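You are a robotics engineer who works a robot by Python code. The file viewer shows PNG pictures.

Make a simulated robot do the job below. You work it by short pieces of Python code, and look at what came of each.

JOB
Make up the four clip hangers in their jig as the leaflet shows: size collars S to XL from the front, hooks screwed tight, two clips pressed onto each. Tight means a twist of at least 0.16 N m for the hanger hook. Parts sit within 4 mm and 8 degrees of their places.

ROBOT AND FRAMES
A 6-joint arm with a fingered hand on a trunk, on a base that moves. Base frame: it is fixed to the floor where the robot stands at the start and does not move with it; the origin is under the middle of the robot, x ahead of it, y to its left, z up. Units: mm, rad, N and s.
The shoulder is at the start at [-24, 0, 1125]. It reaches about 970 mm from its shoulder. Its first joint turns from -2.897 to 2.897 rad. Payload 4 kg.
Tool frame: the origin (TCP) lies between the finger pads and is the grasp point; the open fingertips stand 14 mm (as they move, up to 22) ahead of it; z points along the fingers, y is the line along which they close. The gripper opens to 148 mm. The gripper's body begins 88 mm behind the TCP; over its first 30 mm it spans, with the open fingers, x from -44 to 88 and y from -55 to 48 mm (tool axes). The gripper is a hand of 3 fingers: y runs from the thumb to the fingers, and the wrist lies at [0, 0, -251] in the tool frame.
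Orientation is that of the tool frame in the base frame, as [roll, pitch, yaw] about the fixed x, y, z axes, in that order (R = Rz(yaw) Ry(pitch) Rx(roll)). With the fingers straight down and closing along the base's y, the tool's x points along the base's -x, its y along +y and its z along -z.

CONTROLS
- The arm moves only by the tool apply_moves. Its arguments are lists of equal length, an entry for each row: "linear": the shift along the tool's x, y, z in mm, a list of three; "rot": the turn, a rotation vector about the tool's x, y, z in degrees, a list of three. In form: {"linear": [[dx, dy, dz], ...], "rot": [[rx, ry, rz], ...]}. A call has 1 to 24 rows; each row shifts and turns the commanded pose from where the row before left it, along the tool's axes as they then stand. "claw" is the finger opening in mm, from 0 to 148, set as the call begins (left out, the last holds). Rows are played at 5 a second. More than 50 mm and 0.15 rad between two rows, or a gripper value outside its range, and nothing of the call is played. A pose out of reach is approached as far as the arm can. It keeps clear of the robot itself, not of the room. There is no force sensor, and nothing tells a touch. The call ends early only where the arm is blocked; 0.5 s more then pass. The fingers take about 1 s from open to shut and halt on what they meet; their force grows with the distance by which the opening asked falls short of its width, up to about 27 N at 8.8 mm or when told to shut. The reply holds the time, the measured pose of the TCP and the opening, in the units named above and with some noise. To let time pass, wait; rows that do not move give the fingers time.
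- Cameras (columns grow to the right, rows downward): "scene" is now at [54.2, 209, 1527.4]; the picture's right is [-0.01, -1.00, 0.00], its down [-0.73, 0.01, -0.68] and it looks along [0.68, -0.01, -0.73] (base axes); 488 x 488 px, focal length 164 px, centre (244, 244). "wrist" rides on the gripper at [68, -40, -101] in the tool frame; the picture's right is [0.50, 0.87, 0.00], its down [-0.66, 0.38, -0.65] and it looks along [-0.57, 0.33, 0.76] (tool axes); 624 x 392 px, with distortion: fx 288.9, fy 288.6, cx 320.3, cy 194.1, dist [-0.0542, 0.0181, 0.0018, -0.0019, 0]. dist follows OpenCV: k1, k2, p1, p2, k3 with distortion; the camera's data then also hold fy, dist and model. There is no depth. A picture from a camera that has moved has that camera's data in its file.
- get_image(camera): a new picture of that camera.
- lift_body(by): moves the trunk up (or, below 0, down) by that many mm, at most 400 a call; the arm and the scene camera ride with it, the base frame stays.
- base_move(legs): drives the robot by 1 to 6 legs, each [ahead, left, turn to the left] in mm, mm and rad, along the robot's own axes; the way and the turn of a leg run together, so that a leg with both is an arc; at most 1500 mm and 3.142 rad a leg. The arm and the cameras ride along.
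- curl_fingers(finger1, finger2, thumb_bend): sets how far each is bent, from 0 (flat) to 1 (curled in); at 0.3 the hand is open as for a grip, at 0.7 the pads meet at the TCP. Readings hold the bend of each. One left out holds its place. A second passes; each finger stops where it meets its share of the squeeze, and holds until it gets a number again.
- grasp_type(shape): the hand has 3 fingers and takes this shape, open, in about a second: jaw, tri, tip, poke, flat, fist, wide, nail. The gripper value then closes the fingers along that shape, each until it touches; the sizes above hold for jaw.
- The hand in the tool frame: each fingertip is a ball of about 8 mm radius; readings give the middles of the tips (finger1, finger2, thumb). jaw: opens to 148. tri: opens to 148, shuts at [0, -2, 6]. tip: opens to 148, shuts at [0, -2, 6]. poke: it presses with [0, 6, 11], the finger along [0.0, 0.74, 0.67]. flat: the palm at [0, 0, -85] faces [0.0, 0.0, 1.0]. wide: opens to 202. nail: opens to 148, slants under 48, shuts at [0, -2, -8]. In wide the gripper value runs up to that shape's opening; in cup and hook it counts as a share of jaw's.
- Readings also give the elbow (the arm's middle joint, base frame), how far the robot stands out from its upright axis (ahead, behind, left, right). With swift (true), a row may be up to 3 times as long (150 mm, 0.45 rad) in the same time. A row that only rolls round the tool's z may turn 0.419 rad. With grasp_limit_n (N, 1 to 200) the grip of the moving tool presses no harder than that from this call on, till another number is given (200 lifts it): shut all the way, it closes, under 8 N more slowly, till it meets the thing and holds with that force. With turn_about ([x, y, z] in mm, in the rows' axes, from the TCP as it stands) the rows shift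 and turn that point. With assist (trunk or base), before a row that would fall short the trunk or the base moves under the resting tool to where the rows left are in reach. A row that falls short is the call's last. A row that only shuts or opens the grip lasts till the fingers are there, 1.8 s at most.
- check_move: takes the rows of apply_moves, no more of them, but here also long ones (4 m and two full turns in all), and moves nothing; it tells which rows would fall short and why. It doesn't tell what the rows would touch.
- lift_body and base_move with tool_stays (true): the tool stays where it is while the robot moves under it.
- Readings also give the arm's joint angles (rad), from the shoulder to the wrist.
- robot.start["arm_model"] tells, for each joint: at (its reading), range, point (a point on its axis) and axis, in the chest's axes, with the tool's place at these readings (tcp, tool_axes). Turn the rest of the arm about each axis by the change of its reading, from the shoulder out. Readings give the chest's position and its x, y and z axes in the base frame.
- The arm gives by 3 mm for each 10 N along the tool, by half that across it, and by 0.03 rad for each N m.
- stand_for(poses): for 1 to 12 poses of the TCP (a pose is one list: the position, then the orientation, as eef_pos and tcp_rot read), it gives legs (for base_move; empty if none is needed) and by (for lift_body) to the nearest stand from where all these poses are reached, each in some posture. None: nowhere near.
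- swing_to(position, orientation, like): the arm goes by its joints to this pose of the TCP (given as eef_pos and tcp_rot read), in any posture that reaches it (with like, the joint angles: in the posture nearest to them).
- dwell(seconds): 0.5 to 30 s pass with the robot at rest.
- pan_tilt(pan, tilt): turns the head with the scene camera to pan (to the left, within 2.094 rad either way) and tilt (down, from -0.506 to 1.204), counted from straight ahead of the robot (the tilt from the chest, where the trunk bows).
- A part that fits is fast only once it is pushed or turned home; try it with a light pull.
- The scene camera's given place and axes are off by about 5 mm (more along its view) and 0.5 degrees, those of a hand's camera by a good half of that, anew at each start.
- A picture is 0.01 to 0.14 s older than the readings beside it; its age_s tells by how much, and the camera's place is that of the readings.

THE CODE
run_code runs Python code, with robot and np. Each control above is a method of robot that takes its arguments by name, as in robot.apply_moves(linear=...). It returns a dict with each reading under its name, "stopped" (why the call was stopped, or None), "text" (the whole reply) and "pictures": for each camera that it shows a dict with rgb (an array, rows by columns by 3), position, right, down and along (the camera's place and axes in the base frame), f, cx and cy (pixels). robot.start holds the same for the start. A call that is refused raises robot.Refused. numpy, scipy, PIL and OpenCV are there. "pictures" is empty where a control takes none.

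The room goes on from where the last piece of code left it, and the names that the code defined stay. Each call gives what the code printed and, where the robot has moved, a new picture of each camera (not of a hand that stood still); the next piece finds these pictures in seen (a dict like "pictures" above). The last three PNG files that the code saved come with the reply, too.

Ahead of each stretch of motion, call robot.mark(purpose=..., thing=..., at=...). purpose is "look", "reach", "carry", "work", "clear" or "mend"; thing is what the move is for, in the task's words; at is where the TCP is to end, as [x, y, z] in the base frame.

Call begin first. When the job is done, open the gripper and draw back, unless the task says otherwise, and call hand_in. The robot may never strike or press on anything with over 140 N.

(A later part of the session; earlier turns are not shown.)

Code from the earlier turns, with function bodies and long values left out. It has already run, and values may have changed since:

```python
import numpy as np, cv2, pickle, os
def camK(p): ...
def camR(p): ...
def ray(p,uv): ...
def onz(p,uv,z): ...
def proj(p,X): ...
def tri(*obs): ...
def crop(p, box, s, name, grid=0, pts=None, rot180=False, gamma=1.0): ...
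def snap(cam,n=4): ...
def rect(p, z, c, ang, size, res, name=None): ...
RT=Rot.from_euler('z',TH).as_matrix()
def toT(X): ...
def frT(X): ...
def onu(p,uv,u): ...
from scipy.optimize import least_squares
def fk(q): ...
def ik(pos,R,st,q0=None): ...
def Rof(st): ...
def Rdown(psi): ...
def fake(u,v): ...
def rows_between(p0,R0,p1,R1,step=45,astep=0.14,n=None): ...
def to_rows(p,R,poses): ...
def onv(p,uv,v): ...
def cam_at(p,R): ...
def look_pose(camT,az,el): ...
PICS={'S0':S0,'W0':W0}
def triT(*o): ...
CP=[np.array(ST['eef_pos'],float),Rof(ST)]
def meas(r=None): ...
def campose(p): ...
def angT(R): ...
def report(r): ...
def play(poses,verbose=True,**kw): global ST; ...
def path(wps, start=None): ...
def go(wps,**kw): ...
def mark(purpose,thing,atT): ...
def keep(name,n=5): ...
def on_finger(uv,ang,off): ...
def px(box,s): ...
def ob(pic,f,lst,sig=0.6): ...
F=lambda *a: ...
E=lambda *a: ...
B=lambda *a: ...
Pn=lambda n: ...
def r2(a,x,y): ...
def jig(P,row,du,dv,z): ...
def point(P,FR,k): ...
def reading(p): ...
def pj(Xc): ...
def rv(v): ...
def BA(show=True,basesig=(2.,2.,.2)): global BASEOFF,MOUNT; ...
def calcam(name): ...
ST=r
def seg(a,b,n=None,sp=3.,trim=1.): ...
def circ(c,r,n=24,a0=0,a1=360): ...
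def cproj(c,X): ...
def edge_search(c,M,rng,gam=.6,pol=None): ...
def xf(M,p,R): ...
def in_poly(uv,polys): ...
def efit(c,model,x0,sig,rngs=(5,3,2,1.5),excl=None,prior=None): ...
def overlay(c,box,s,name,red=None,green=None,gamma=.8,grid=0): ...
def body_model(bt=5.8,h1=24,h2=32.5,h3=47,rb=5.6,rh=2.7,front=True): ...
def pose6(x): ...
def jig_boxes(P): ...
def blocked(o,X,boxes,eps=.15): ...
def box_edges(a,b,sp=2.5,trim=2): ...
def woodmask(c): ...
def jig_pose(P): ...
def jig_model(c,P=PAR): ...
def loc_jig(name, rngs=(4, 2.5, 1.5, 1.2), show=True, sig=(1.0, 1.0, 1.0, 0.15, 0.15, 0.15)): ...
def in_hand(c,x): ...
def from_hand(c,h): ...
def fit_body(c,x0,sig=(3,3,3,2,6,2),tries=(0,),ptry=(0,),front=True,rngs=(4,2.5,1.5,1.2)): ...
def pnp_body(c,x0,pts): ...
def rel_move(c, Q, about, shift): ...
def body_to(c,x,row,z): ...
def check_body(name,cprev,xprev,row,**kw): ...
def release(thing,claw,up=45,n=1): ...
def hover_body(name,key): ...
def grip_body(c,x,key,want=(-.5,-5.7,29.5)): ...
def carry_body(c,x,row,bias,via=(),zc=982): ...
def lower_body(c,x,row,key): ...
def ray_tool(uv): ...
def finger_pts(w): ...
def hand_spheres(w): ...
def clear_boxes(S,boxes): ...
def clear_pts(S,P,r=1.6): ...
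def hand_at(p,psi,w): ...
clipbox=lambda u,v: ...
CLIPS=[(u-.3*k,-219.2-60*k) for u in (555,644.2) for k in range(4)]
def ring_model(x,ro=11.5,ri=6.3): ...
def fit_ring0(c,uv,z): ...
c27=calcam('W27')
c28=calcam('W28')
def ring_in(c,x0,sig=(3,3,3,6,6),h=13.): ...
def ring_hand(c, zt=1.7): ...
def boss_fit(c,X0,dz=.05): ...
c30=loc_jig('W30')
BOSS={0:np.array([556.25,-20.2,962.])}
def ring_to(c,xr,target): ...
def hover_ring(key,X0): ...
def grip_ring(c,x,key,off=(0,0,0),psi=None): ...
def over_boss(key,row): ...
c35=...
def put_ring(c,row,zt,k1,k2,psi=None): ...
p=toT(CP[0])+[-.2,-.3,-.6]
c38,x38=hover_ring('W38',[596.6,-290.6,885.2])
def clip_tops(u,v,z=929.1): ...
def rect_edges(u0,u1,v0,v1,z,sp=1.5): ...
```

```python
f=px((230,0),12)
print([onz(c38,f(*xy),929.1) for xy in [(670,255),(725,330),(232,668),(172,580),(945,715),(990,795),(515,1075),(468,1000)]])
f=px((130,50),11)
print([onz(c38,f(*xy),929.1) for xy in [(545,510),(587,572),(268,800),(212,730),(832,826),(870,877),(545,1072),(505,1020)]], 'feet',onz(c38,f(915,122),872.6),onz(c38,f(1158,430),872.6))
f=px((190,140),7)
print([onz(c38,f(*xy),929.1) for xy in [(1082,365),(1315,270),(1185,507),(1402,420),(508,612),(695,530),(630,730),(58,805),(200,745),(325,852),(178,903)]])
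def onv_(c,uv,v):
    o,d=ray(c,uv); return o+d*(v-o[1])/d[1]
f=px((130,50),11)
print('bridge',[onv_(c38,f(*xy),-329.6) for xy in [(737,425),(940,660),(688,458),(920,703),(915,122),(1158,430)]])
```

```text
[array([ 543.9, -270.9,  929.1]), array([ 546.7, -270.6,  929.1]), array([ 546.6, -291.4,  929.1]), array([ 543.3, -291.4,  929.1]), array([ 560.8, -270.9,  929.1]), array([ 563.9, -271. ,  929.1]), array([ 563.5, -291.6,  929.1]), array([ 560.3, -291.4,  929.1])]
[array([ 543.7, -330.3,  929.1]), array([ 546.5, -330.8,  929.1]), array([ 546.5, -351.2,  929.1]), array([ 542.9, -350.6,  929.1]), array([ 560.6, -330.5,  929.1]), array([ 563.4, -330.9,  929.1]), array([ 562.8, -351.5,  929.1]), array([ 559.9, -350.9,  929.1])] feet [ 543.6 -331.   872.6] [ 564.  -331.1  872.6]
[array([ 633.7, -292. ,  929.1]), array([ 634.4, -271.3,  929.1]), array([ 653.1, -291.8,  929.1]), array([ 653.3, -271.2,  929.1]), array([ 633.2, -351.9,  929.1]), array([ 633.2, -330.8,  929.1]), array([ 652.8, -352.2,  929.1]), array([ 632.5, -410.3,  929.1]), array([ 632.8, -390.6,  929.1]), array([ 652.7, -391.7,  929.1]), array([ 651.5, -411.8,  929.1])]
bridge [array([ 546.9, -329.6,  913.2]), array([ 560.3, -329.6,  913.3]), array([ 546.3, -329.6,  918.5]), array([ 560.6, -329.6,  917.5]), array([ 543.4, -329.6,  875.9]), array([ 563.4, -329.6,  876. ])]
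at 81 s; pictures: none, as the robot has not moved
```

```python
CLIPS=[(u-.3*k,-221.3-59.9*k) for u in (553.9,643.8) for k in range(4)]
res=[]
for psi in range(20,41,2):
  for du in (-1.5,0,1.5,3):
    for dv in (-3,-1.5,0,1.5,3):
        res.append((min(clear_boxes(hand_at([596.4+du,-293.6+dv,z],psi,33),[clipbox(*c) for c in CLIPS]) for z in (887,900,915,930)),psi,du,dv))
res.sort(reverse=True); print(np.round(res[:8],1)); print([np.round(q,1).tolist() for q in res if q[2]==0 and q[3]==0])
```

```text
[[ 2.6 30.   3.   3. ]
 [ 2.6 30.   1.5  3. ]
 [ 2.6 30.   0.   3. ]
 [ 2.6 30.  -1.5  3. ]
 [ 1.1 30.   3.   1.5]
 [ 1.1 30.   1.5  1.5]
 [ 1.1 30.   0.   1.5]
 [ 1.1 30.  -1.5  1.5]]
[[-0.4, 30.0, 0.0, 0.0], [-1.9, 32.0, 0.0, 0.0], [-1.9, 28.0, 0.0, 0.0], [-3.4, 26.0, 0.0, 0.0], [-3.4, 34.0, 0.0, 0.0], [-4.8, 36.0, 0.0, 0.0], [-4.8, 24.0, 0.0, 0.0], [-6.3, 38.0, 0.0, 0.0], [-6.3, 22.0, 0.0, 0.0], [-7.6, 40.0, 0.0, 0.0], [-7.6, 20.0, 0.0, 0.0]]
at 81 s; pictures: none, as the robot has not moved
```

```python
p=toT(CP[0])+x38+[0.5,4.5,1.6]-c38['tp']
go([(np.r_[p[:2],940],30.3,15),(p+[0,0,8],None,16),(p,None,8)])
keep('W39'); c39=calcam('W39')
x,i=efit(c39,lambda x:ring_model(x,12,6.15),x38,[3,3,.05],rngs=(4,2,1.5,1.2)); print(np.round(x,2).tolist(),i['sd'],i['med'],'tcp',c39['tp'])
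overlay(c39,(0,0,624,392),2.6,'a.png',cproj(c39,np.vstack([clip_tops(*q) for q in CLIPS])))
```

```text
t=82.1 cmd [ 598.5 -288.4  886. ] [30.3, 0.0, 0.0] | eef [ 595.6 -288.1  886.2] [30.17, -0.14, 0.05]
   w 34.1 tips [[20.7, 12.8, 5.5], [-20.9, 11.9, 5.2], [0.7, -24.3, 5.9]] q [0.546, 0.4, 0.0, 2.183, 0.155, 0.454, -1.21] stopped None
[596.12, -292.86, 885.2] [0.07, 0.06, 0.05] 0.15 tcp [ 596.1 -287.9  886.1]
at 82 s; pictures: scene, wrist, a.png
```

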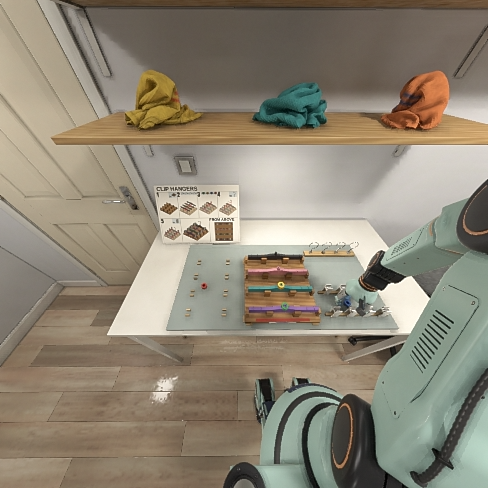

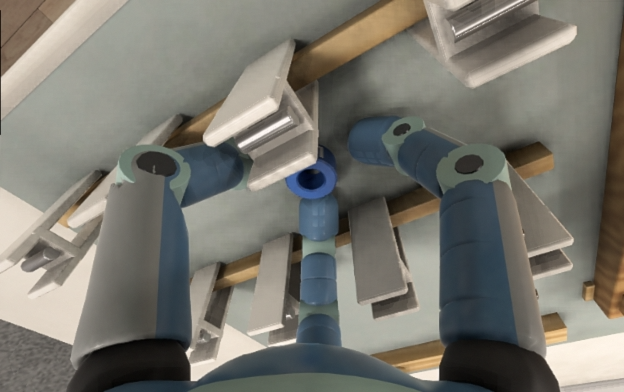

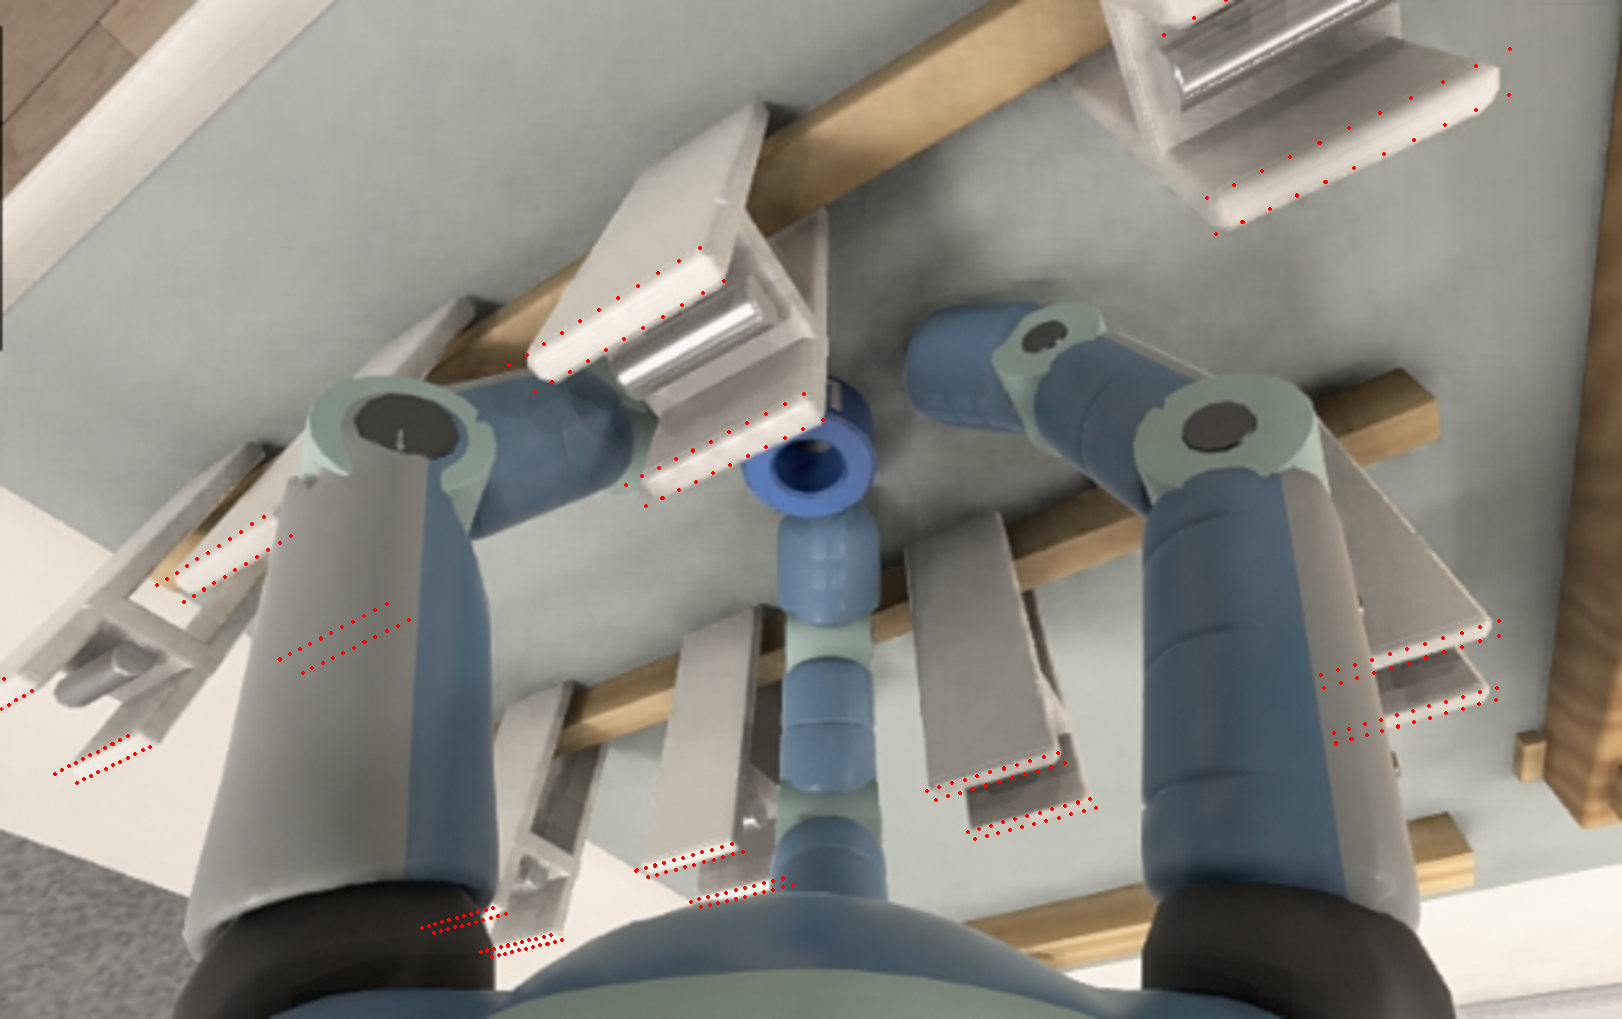

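```python
p=toT(CP[0])+[0,-2,.5]
go([(p,None,8,4)],claw=0,grasp_limit_n=8)
keep('W40'); c40=calcam('W40'); print(c40['tp'])
crop(c40,(220,80,420,260),4,'b.png')
if 18<ST['grip_width']<25:
    mark('carry','blue size collar L',[715,-21,962])
    go([(p+[0,1,9],None,9),(p+[0,1.5,35],None,26),(p+[0,1.5,65],None,32),([610,-260,980],26,45),([700,-50,1006],2,45),([717,-22,1003],0,35)])
    c41,xr=over_boss('W41',2)
```

```text
t=83.4 cmd [ 598.5 -290.4  886.5] [30.3, 0.0, 0.0] | eef [ 595.3 -290.   886.7] [30.17, -0.14, 0.05]
   w 22.5 tips [[9.8, 6.1, 5.8], [-19.0, 10.9, 5.5], [-0.5, -21.2, 5.4]] q [0.55, 0.4, 0.0, 2.183, 0.157, 0.456, -1.213] stopped None
[ 595.  -290.6  887.5]
t=86.6 cmd [ 717.  -22. 1003.] [0.0, 0.0, 0.0] | eef [ 714.5  -20.2 1002.9] [-0.37, -0.03, -0.06]
   w 20.7 tips [[6.0, 4.3, 4.6], [-17.0, 10.4, 4.5], [0.2, -18.1, 4.9]] q [-0.143, 0.274, 0.0, 1.892, -0.03, 0.845, 0.168] stopped None
W41 dpose [-0.25, 1.2, -0.87, -0.27, 0.31, -0.04] [0.17, 0.17, 0.12, 0.11, 0.09, 0.03] 247 0.25
ring in hand [2.35, -0.4, 1.7, 0.59, 0.47] [0.11, 0.12, 0.05, 1.35, 0.95] 0.2
[714.45, -21.6, 915.1, -0.22, 0.97, -0.38] (102, 206) [715.3 -21.4 962.1]
boss [715.02, -21.59, 962.0] [0.09, 0.1, 0.05] 0.21 30
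tcp [ 714.9  -19.  1002.3]
at 87 s; pictures: scene, wrist, b.png, a.png
```

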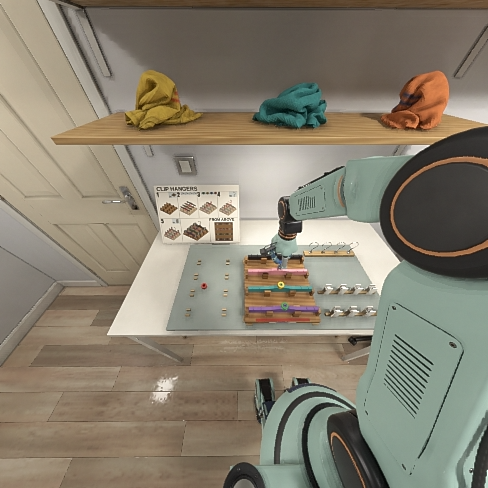

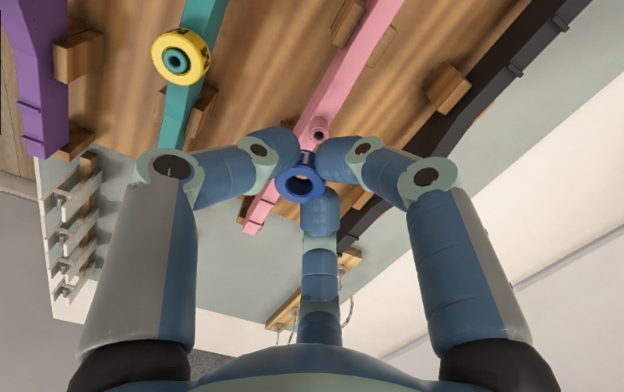

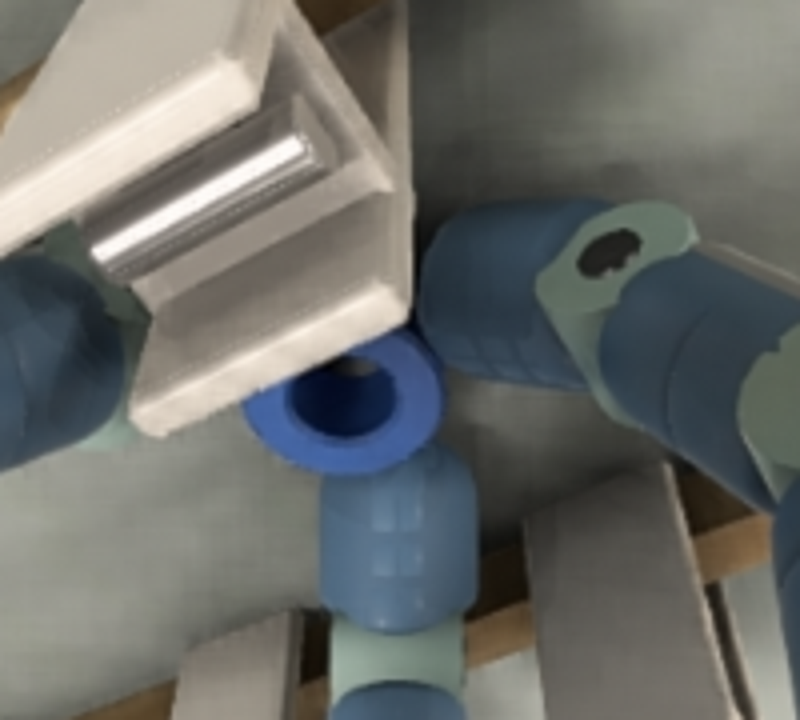

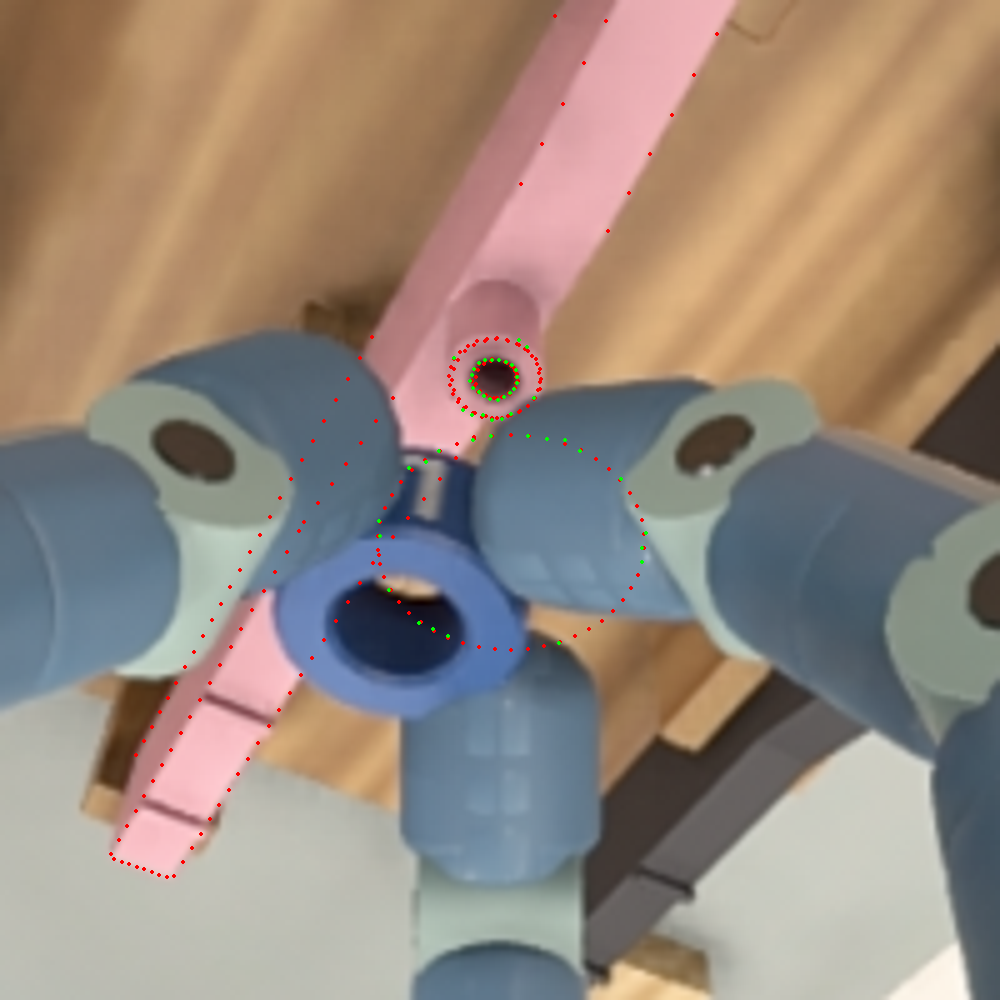

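```python
def ring_full(c,x0,sig=(3,3,3,10,10),h=13.,excl=None,rngs=(4,3,2,1.5,1.2)):
    def mod(x):
        M=np.vstack([circ([0,0,-.4],12,48),circ([0,0,0],6.6,28),circ([0,0,-h],11.8,8,100,140),circ([0,0,-h+.5],6.1,10,-100,-20)])
        return xf(M,x[:3],rv([x[3],x[4],0]))
    x,i=efit(c,mod,x0,sig,rngs=rngs,excl=excl)
    print('ring',np.round(x,2).tolist(),i['sd'],i['med'],'hand',np.round(c['tR'].T@(x[:3]-c['tp']),2).tolist()); return x,i
f=px((220,60),5)
X0=onz(c41,f(400,623),c41['tp'][2]-1)
ex=[[f(470,400),f(700,400),f(700,600),f(530,600),f(470,530)],[f(400,380),f(400,500),f(320,580),f(200,600),f(200,350)],[f(400,720),f(520,650),f(600,650),f(600,800)]]
x41,i=ring_full(c41,np.r_[X0,0,0],excl=ex)
overlay(c41,(260,130,350,220),11,'a.png',i['uv'],i['q'],gamma=.6)
x30,i=ring_full(c30,np.r_[c30['tp']+[-.2,-.8,-1.7],0,0])
overlay(c30,(270,120,360,210),11,'b.png',i['uv'],i['q'],gamma=.6)
T=np.array(ST['fingertips']); s=least_squares(lambda x:np.linalg.norm(T[:,:2]-x[:2],axis=1)-x[2],[0,0,18]); print(s.x)
```

```text
ring [709.68, -29.68, 1001.4, 3.93, -4.03] [0.16, 0.37, 0.53, 0.49, 0.83] 0.14 hand [-10.67, -5.14, 0.99]
ring [553.48, -20.96, 997.91, 0.59, -1.26] [0.16, 0.31, 0.48, 0.41, 0.52] 0.14 hand [-2.0, 0.21, 2.8]
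[-8.5 -3.9 16.6]
at 87 s; pictures: a.png, b.png
```

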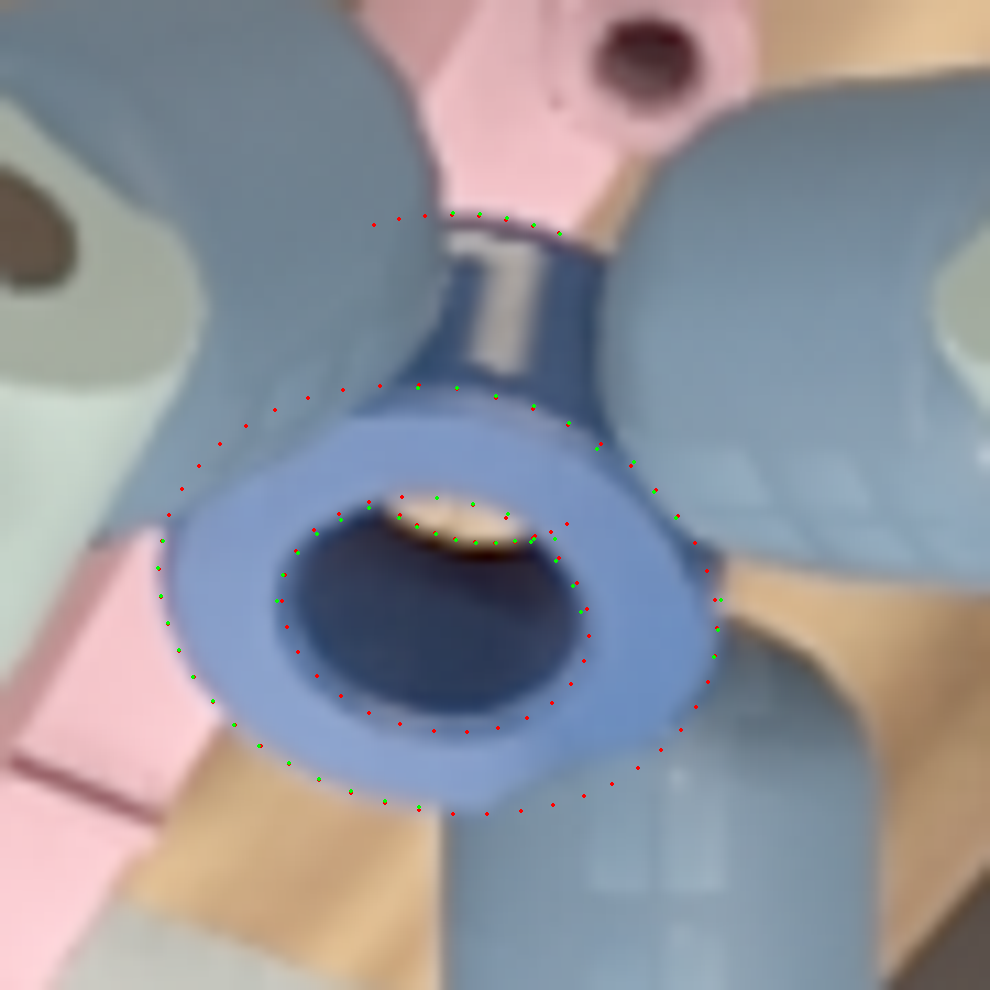

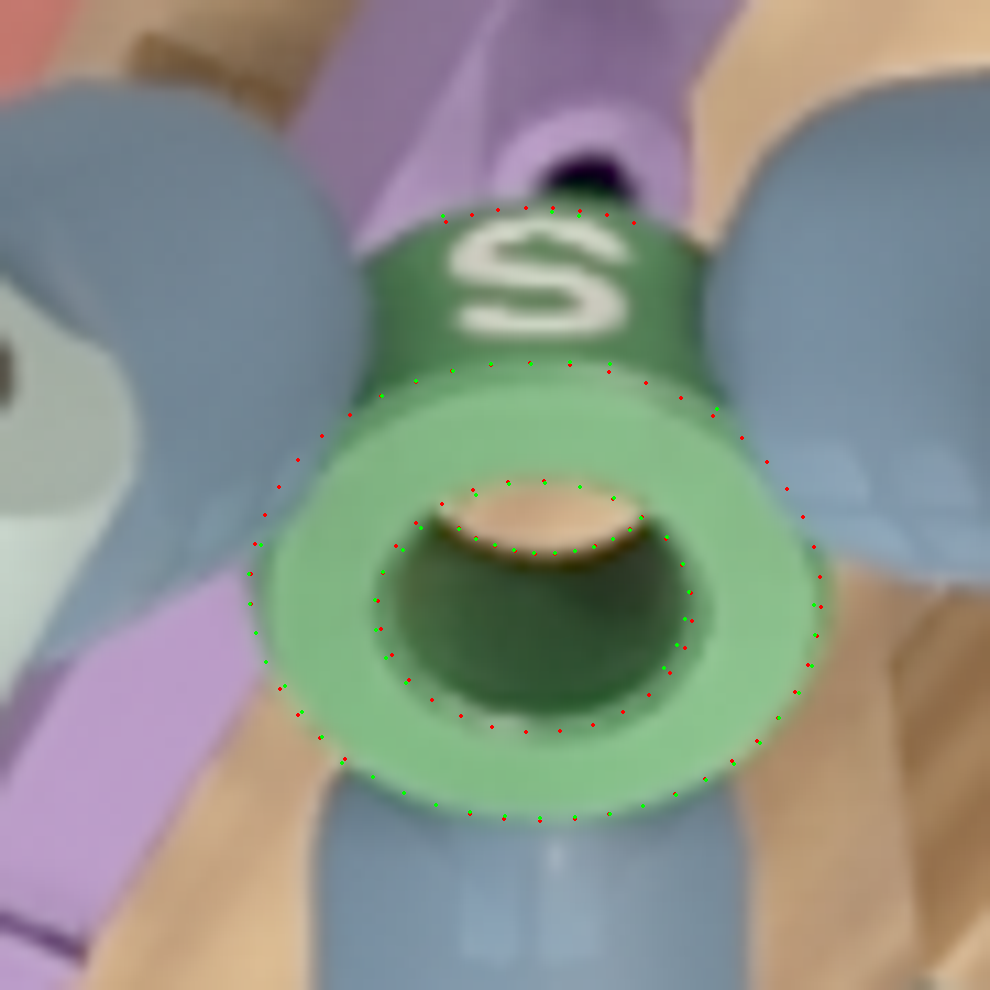

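```python
def unbias(c,x):
    x=x.copy(); d=x[:3]-c['position']; x[:3]-=1.4*d/np.linalg.norm(d); x[3:]-=[.6,-1.2]; return x
def ring_goal(c,x,target):
    return rel_move(c,rv([x[3],x[4],0]).T,x[:3],np.array(target)-x[:3])
xu=unbias(c41,x41)
pT,R=ring_goal(c41,xu,BOSS[2]+[0,0,17.5]); print(pT,angT(R))
go([(pT,R,12)])
keep('W42'); c42=loc_jig('W42')
def carry_x(c1,x,c2):
    h=c1['tR'].T@(x[:3]-c1['tp']); H=c1['tR'].T@rv([x[3],x[4],0]); n=c2['tR']@H[:,2]
    return np.r_[c2['tp']+c2['tR']@h,np.degrees(-n[1]),np.degrees(n[0])]
x42,i=ring_full(c42,carry_x(c41,x41,c42),excl=ex); print(unbias(c42,x42)-np.r_[BOSS[2],0,0])
overlay(c42,(260,130,350,220),11,'a.png',np.vstack([i['uv'],cproj(c42,circ(BOSS[2],5.1,40)[:,:3])]),i['q'],gamma=.6)
```

```text
[722.8 -14.7 979.2] [-0.08, -2.83, -3.33]
t=87.7 cmd [722.8 -14.7 979.2] [-0.08, -2.83, -3.33] | eef [721.7 -15.4 979.5] [-0.41, -2.91, -2.96]
   w 20.2 tips [[6.0, 4.3, 4.6], [-17.0, 10.4, 4.5], [0.2, -18.1, 4.9]] q [-0.176, 0.356, 0.0, 1.84, -0.087, 0.874, 0.239] stopped None
W42 dpose [0.12, 1.53, 0.45, -0.14, 0.09, 0.02] [0.09, 0.09, 0.1, 0.08, 0.05, 0.02] 273 0.19
ring [716.77, -27.1, 974.34, -3.52, 2.17] [0.15, 0.45, 0.58, 0.63, 0.98] 0.19 hand [-13.82, -3.97, 5.54]
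[ 1.3 -4.7 13.4 -4.1  3.4]
at 88 s; pictures: scene, wrist, a.png
```

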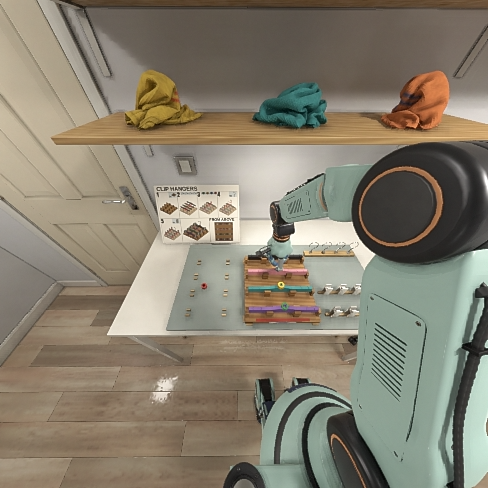

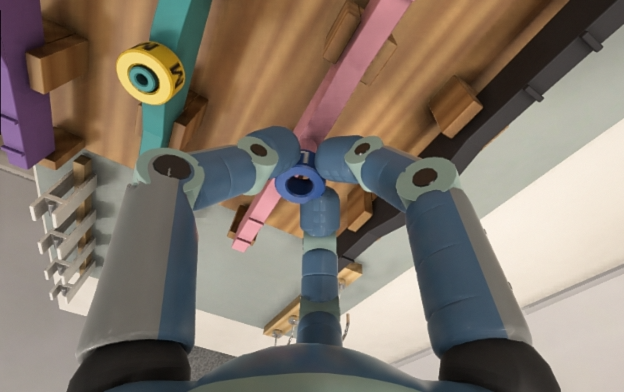

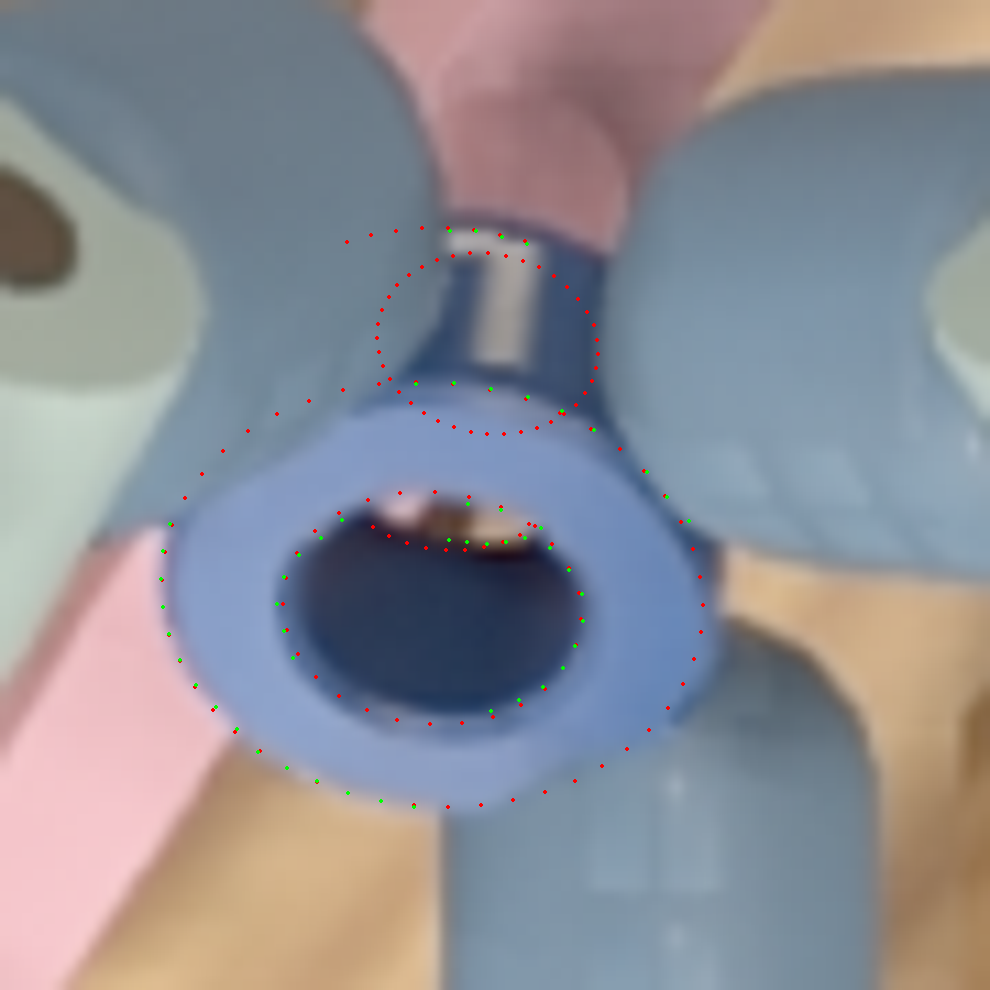

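```python
x42=carry_x(c41,xu,c42); print(x42-np.r_[BOSS[2],0,0])
pT,R=ring_goal(c42,x42,BOSS[2]+[0,0,14.5])
go([(pT,R,12,1),(pT-[0,0,5],None,2.5),(pT-[0,0,14.6],None,5)])
keep('W43'); c43=loc_jig('W43'); x43=carry_x(c41,xu,c43); print(x43-np.r_[BOSS[2],0,0])
overlay(c43,(260,130,350,220),9,'a.png',cproj(c43,circ(BOSS[2],5.1,40)[:,:3]),gamma=.6)
```

```text
[ 0.4 -1.3 17.8  0.6 -0.3]
t=89.2 cmd [722.3 -13.4 961.2] [-0.11, -3.08, -3.88] | eef [720.  -11.5 962.4] [-0.4, -3.08, -3.76]
   w 21.0 tips [[6.0, 4.3, 4.6], [-17.0, 10.4, 4.5], [0.2, -18.1, 4.9]] q [-0.185, 0.387, 0.0, 1.847, -0.105, 0.846, 0.262] stopped None
W43 dpose [-0.53, 0.84, -0.58, -0.29, 0.2, -0.07] [0.07, 0.06, 0.08, 0.07, 0.05, 0.02] 320 0.23
[-0.5  0.3  1.6 -0.3  0.1]
at 89 s; pictures: scene, wrist, a.png
```

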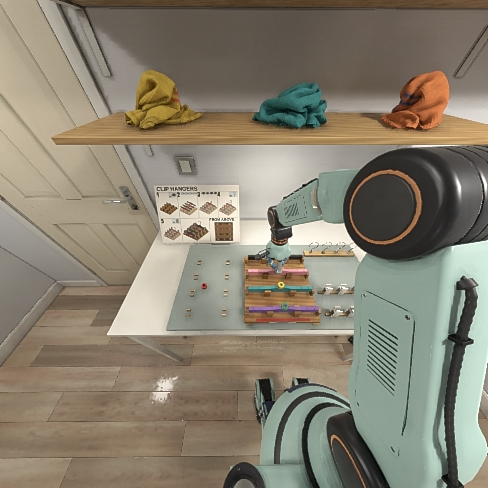

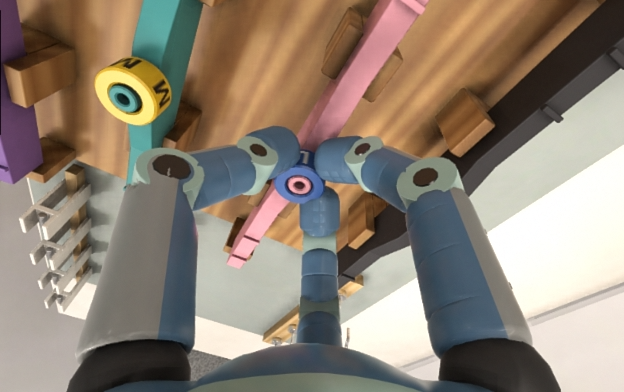

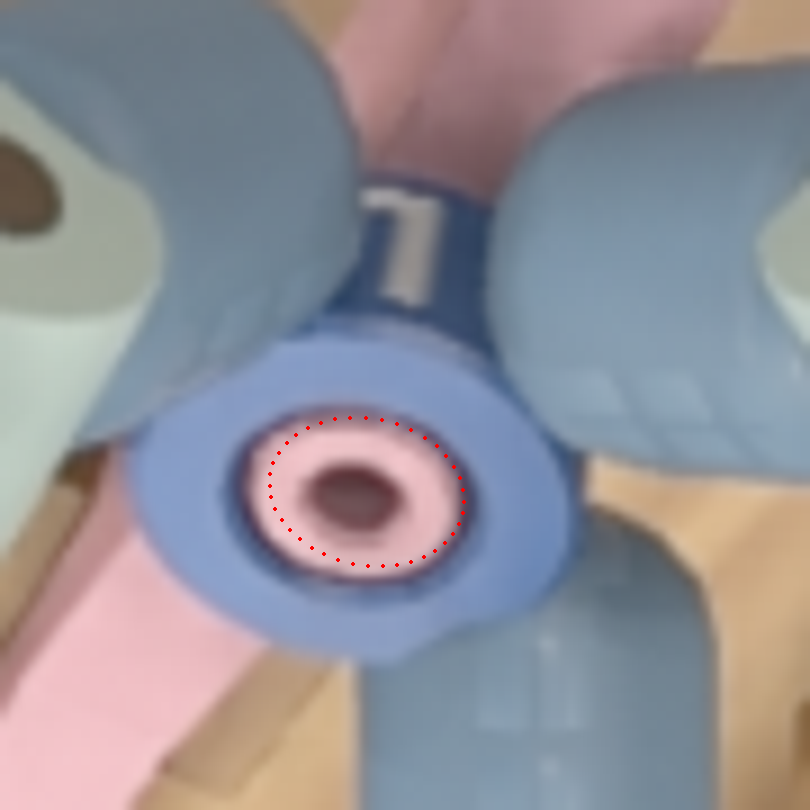

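```python
p=toT(CP[0])+[0,0,-.7]
mark('clear','blue size collar L',p+[0,0,30])
go([(p,None,10,2)],claw=38,verbose=False)
mark('reach','red size collar XL',[678,293,886])
r=go([(p+[-1,-1,28],None,15),([712,35,995],0,45),([684,265,960],0,45),([679,292,925],0,30)])
c44,x44=hover_ring('W44',[677.6,293.2,885.2])
```

```text
t=93.4 cmd [679. 292. 925.] [0.0, 0.0, 0.0] | eef [678.7 292.6 924.6] [-0.32, -0.15, -0.17]
   w 37.9 tips [[24.1, 14.0, 4.5], [-22.9, 13.0, 6.3], [0.3, -26.9, 5.9]] q [-0.737, 0.648, 0.0, 1.541, -0.119, 0.86, 0.815] stopped None
ring [678.04, 294.64, 885.19] [0.06, 0.08, 0.05] 0.18 tcp [678.7 292.8 924.4]
at 93 s; pictures: scene, wrist, a.png
```

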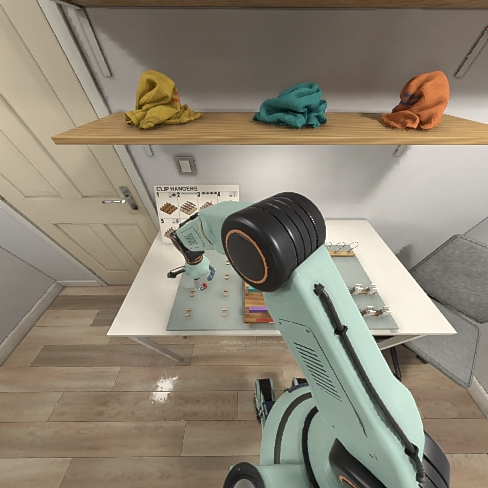

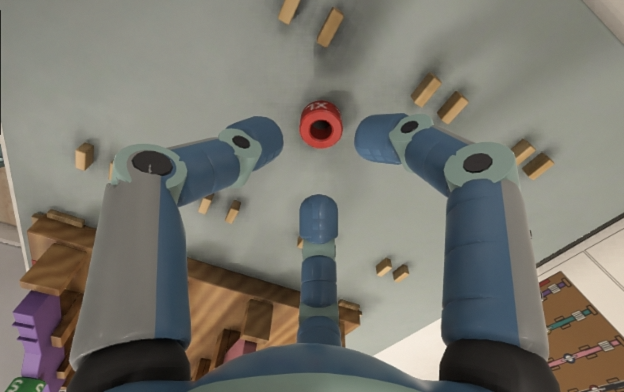

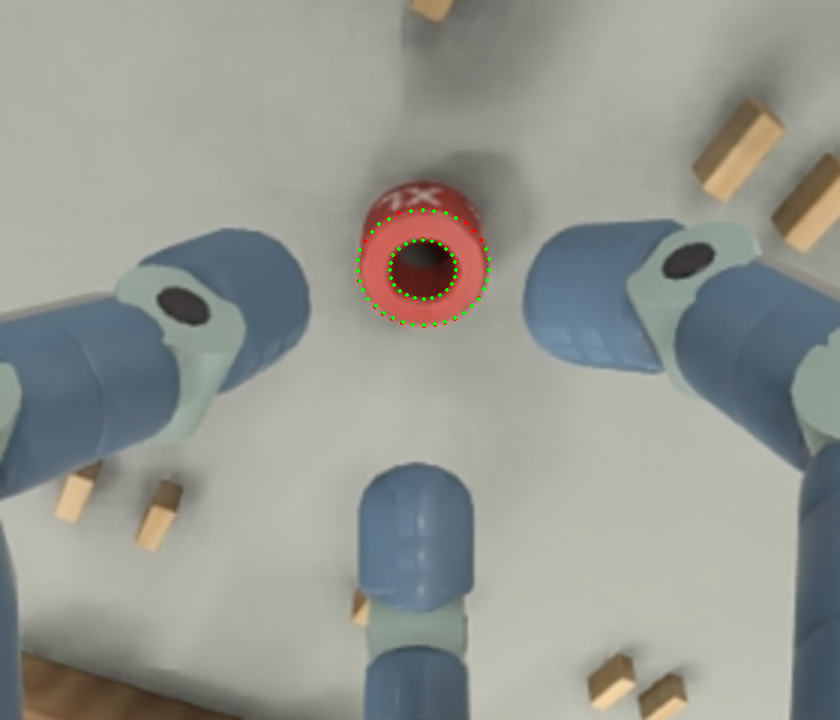

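```python
c45,xr=grip_ring(c44,x44,'W45',off=(0,-.8,-.7))
zt45=c45['tp'][2]-885.2; print(zt45)
if 18<ST['grip_width']<25 and np.abs(xr[:2]).max()<3:
    mark('carry','red size collar XL',[795,-21,962])
    p=toT(CP[0])
    go([(p+[0,0,9],None,9),(p+[0,0,40],None,32),([700,245,975],0,45),([785,10,1006],0,45),([797,-22,1003],0,35)])
    c46,xr=over_boss('W46',3)
```

```text
t=95.9 cmd [678.3 293.  886.8] [0.0, 0.0, 0.0] | eef [676.4 292.5 886.1] [-0.32, -0.15, -0.11]
   w 18.4 tips [[16.4, 9.3, 6.2], [-16.2, 8.0, 5.1], [0.1, -13.9, 6.7]] q [-0.733, 0.707, 0.0, 1.555, -0.126, 0.785, 0.824] stopped None
ring in hand [-0.29, 1.48, 1.7, -4.92, 3.08] [0.09, 0.11, 0.05, 1.02, 0.62] 0.17
tcp [676.5 293.  887.1]
1.8519075061144576
t=98.6 cmd [ 797.  -22. 1003.] [0.0, 0.0, 0.0] | eef [ 793.5  -21.5 1002.5] [-0.26, -0.26, 0.17]
   w 18.3 tips [[16.5, 9.9, 6.4], [-15.5, 8.8, 5.2], [0.0, -14.1, 5.3]] q [-0.115, 0.452, 0.0, 1.587, -0.016, 0.976, 0.129] stopped None
W46 dpose [1.04, 0.22, -1.71, -0.01, 0.4, -0.02] [0.16, 0.16, 0.26, 0.09, 0.1, 0.04] 181 0.22
ring in hand [1.0, 2.23, 1.7, -1.91, -3.72] [0.09, 0.08, 0.05, 0.98, 0.84] 0.14
[794.3, -22.19, 914.83, 0.07, 0.66, -0.33] (90, 206) [794.8 -22.2 961.8]
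boss [794.56, -22.17, 962.0] [0.09, 0.11, 0.05] 0.32 37
tcp [ 794.7  -21.8 1001.9]
at 99 s; pictures: scene, wrist, a.png
```

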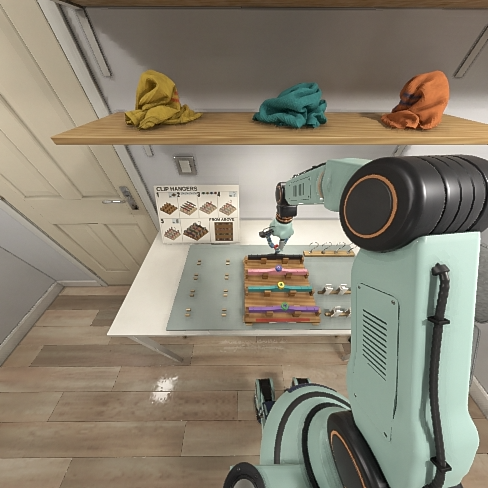

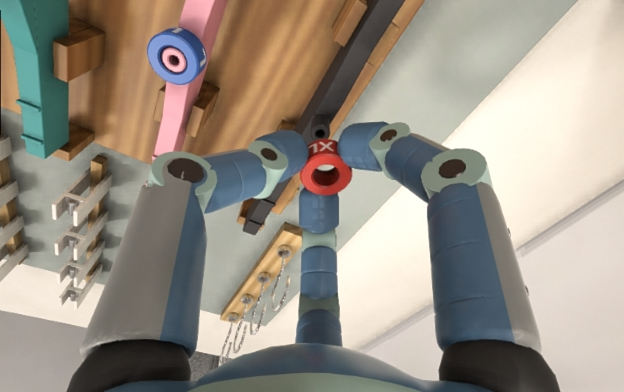

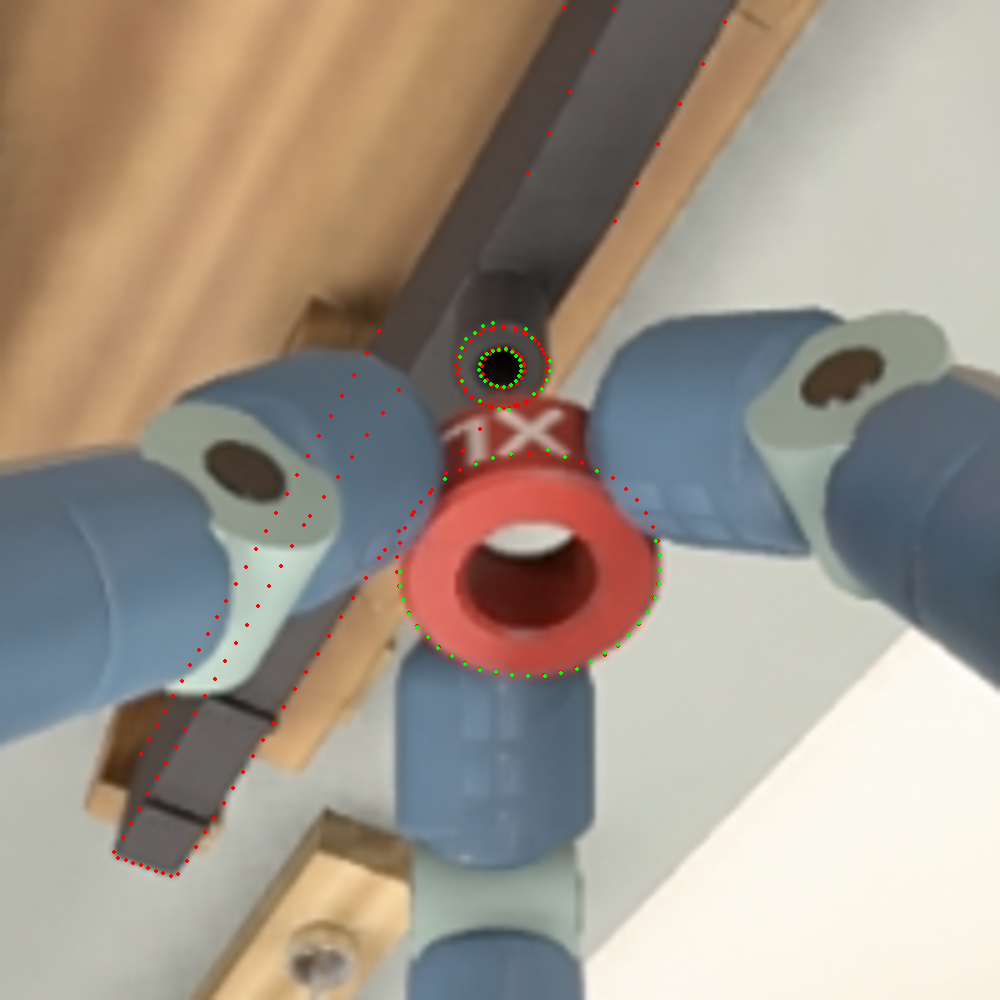

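```python
T=np.array(ST['fingertips']); s=least_squares(lambda x:np.linalg.norm(T[:,:2]-x[:2],axis=1)-x[2],[0,0,18]); print(s.x)
f=px((220,60),5); X0=onz(c46,f(529,574),c46['tp'][2]-2.8); print(c46['tR'].T@(X0-c46['tp']))
x46,i=ring_full(c46,np.r_[X0,0,0],sig=(3,3,.5,4,4),rngs=(2,1.5,1.2))
overlay(c46,(280,120,370,210),10,'a.png',i['uv'],i['q'],gamma=.7)
xu=unbias(c46,x46); print(xu, c46['tR'].T@(xu[:3]-c46['tp']))
```

```text
[ 0.7  3.1 17.2]
[0.  2.9 2.8]
ring [797.88, -22.19, 999.48, -0.76, 1.88] [0.14, 0.23, 0.37, 0.4, 0.55] 0.17 hand [-0.38, 3.22, 2.41]
[ 797.4  -21.5 1000.6   -1.4    3.1] [0.3 2.8 1.3]
at 99 s; pictures: a.png
```

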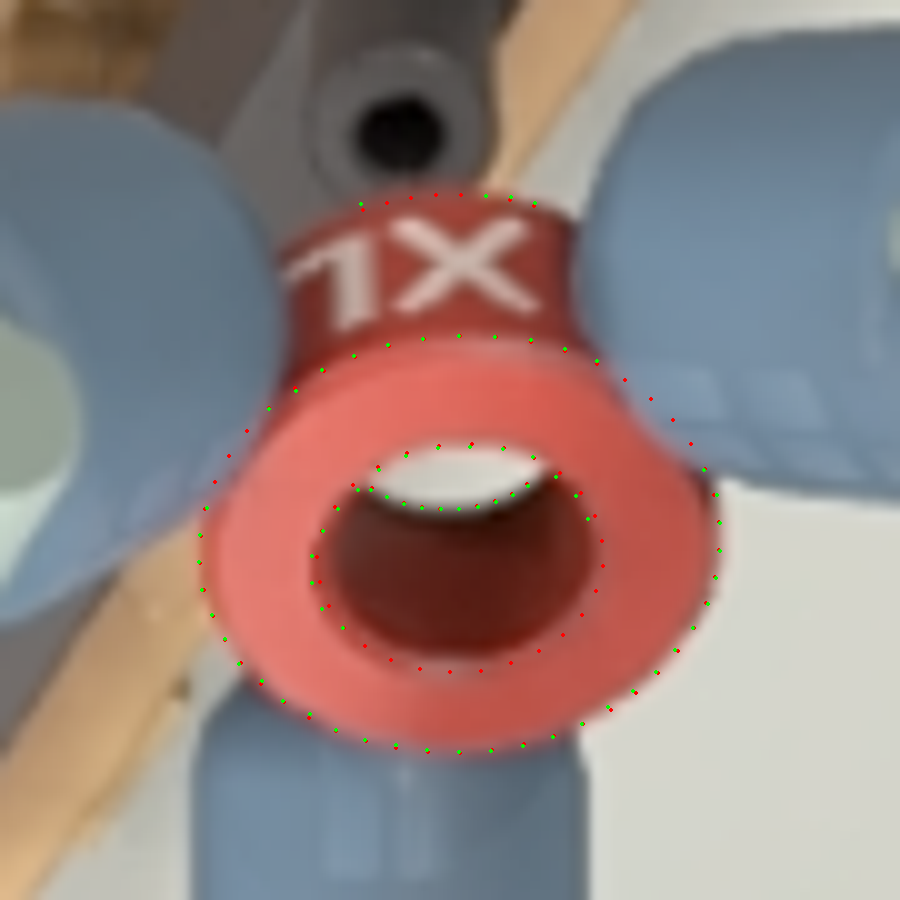

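```python
xu[3:]=[-1,2.4]
pT,R=ring_goal(c46,xu,BOSS[3]+[0,0,17.5])
go([(pT,R,12)])
keep('W47'); c47=loc_jig('W47',sig=(.7,.7,.5,.1,.1,.1)); x47=carry_x(c46,xu,c47); print(x47-np.r_[BOSS[3],0,0])
xB,iB=fit_body(c47,[794.3,-22.2,914.85,0,.6,-.33],sig=(2,2,.5,.3,.3,1)); top=pose6(xB)[0]+pose6(xB)[1]@[0,0,47]; print(np.round(xB,2).tolist(),iB['score'],top)
tg=np.r_[(top[:2]+BOSS[3][:2])/2,962]
if np.abs(x47[:2]-tg[:2]).max()<2.5:
    pT,R=ring_goal(c47,x47,tg+[0,0,14.5])
    go([(pT,R,12,1),(pT-[0,0,5],None,2.5),(pT-[0,0,15],None,5)])
    keep('W48'); c48=loc_jig('W48',sig=(.7,.7,.5,.1,.1,.1)); x48=carry_x(c46,xu,c48); print(x48-np.r_[BOSS[3],0,0])
    overlay(c48,(280,120,370,210),9,'a.png',cproj(c48,circ(BOSS[3],5.1,40)[:,:3]),gamma=.6)
```

```text
t=99.5 cmd [794.2 -22.8 981.8] [-0.02, 2.4, 1.0] | eef [791.8 -23.6 983. ] [-0.24, 2.5, 0.85]
   w 18.3 tips [[16.5, 9.9, 6.4], [-15.5, 8.8, 5.2], [0.0, -14.1, 5.3]] q [-0.11, 0.445, 0.0, 1.665, -0.007, 0.853, 0.117] stopped None
W47 dpose [0.44, 0.7, -0.8, -0.0, 0.36, 0.06] [0.12, 0.11, 0.23, 0.07, 0.09, 0.03] 184 0.24
[ 0.1 -0.2 18.8 -0.4 -0.4]
[794.32, -21.88, 914.67, -0.35, 1.12, -0.4] (90, 206) [795.2 -21.6 961.7]
t=100.8 cmd [794.4 -22.3 962.5] [-0.04, 2.04, 1.39] | eef [792.2 -22.4 964.1] [-0.19, 2.04, 1.25]
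   w 18.7 tips [[16.4, 8.4, 5.0], [-15.6, 10.0, 5.8], [0.0, -14.1, 5.3]] q [-0.108, 0.476, 0.0, 1.67, 0.005, 0.824, 0.108] stopped None
W48 dpose [-0.43, 1.45, 0.31, 0.01, 0.27, 0.04] [0.1, 0.09, 0.23, 0.07, 0.08, 0.03] 169 0.22
[0.2 1.4 1.  0.1 0. ]
at 101 s; pictures: scene, wrist, a.png
```

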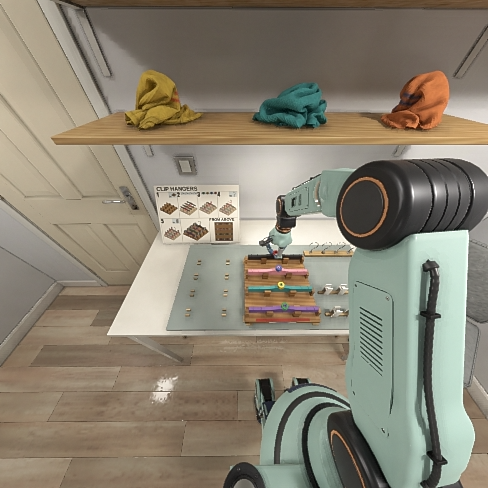

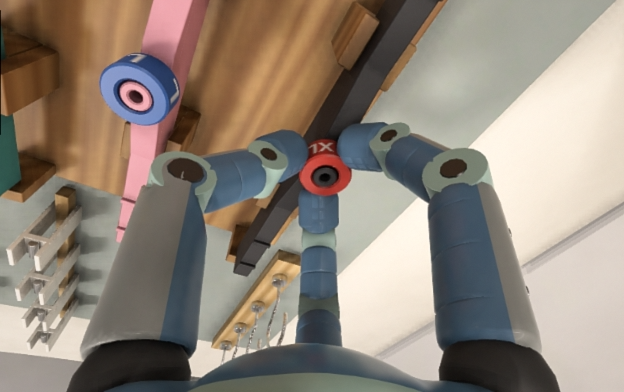

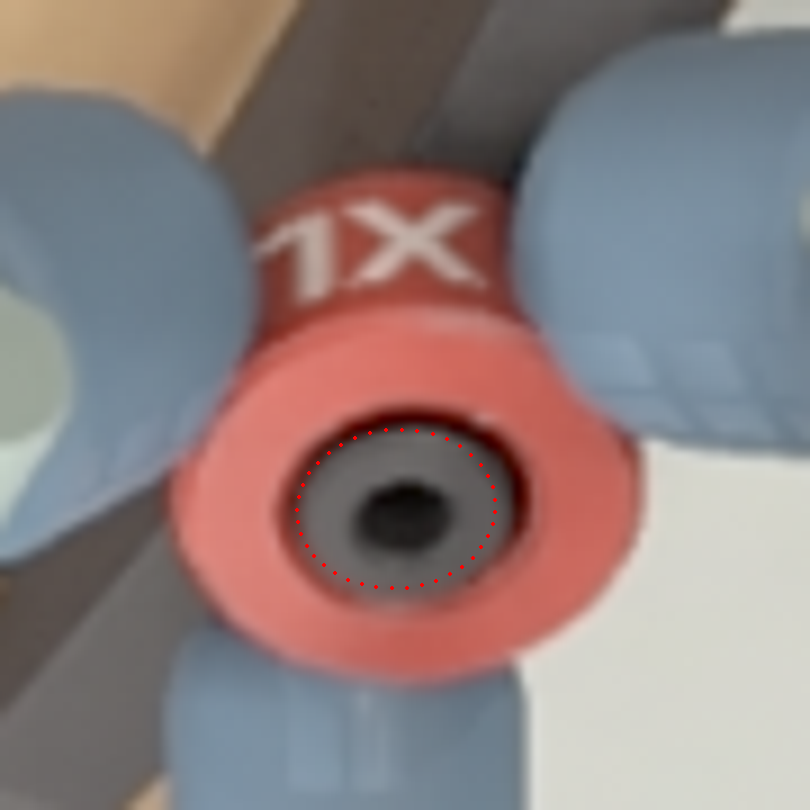

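```python
crop(c27,(0,0,160,125),9,'a.png',grid=10)
crop(c28,(215,225,325,365),9,'b.png',grid=10)
S=snap('scene',8); PICS['S48']=S
wp=frT(c48['tp'])-251*(RT@c48['tR'])[:,2]
crop(S,(250,140,350,270),9,'c.png',grid=10,pts=proj(S,[wp+[0,0,h] for h in (-251,0,40,60,80,100)]))
```

```text
at 101 s; pictures: a.png, b.png, c.png
```

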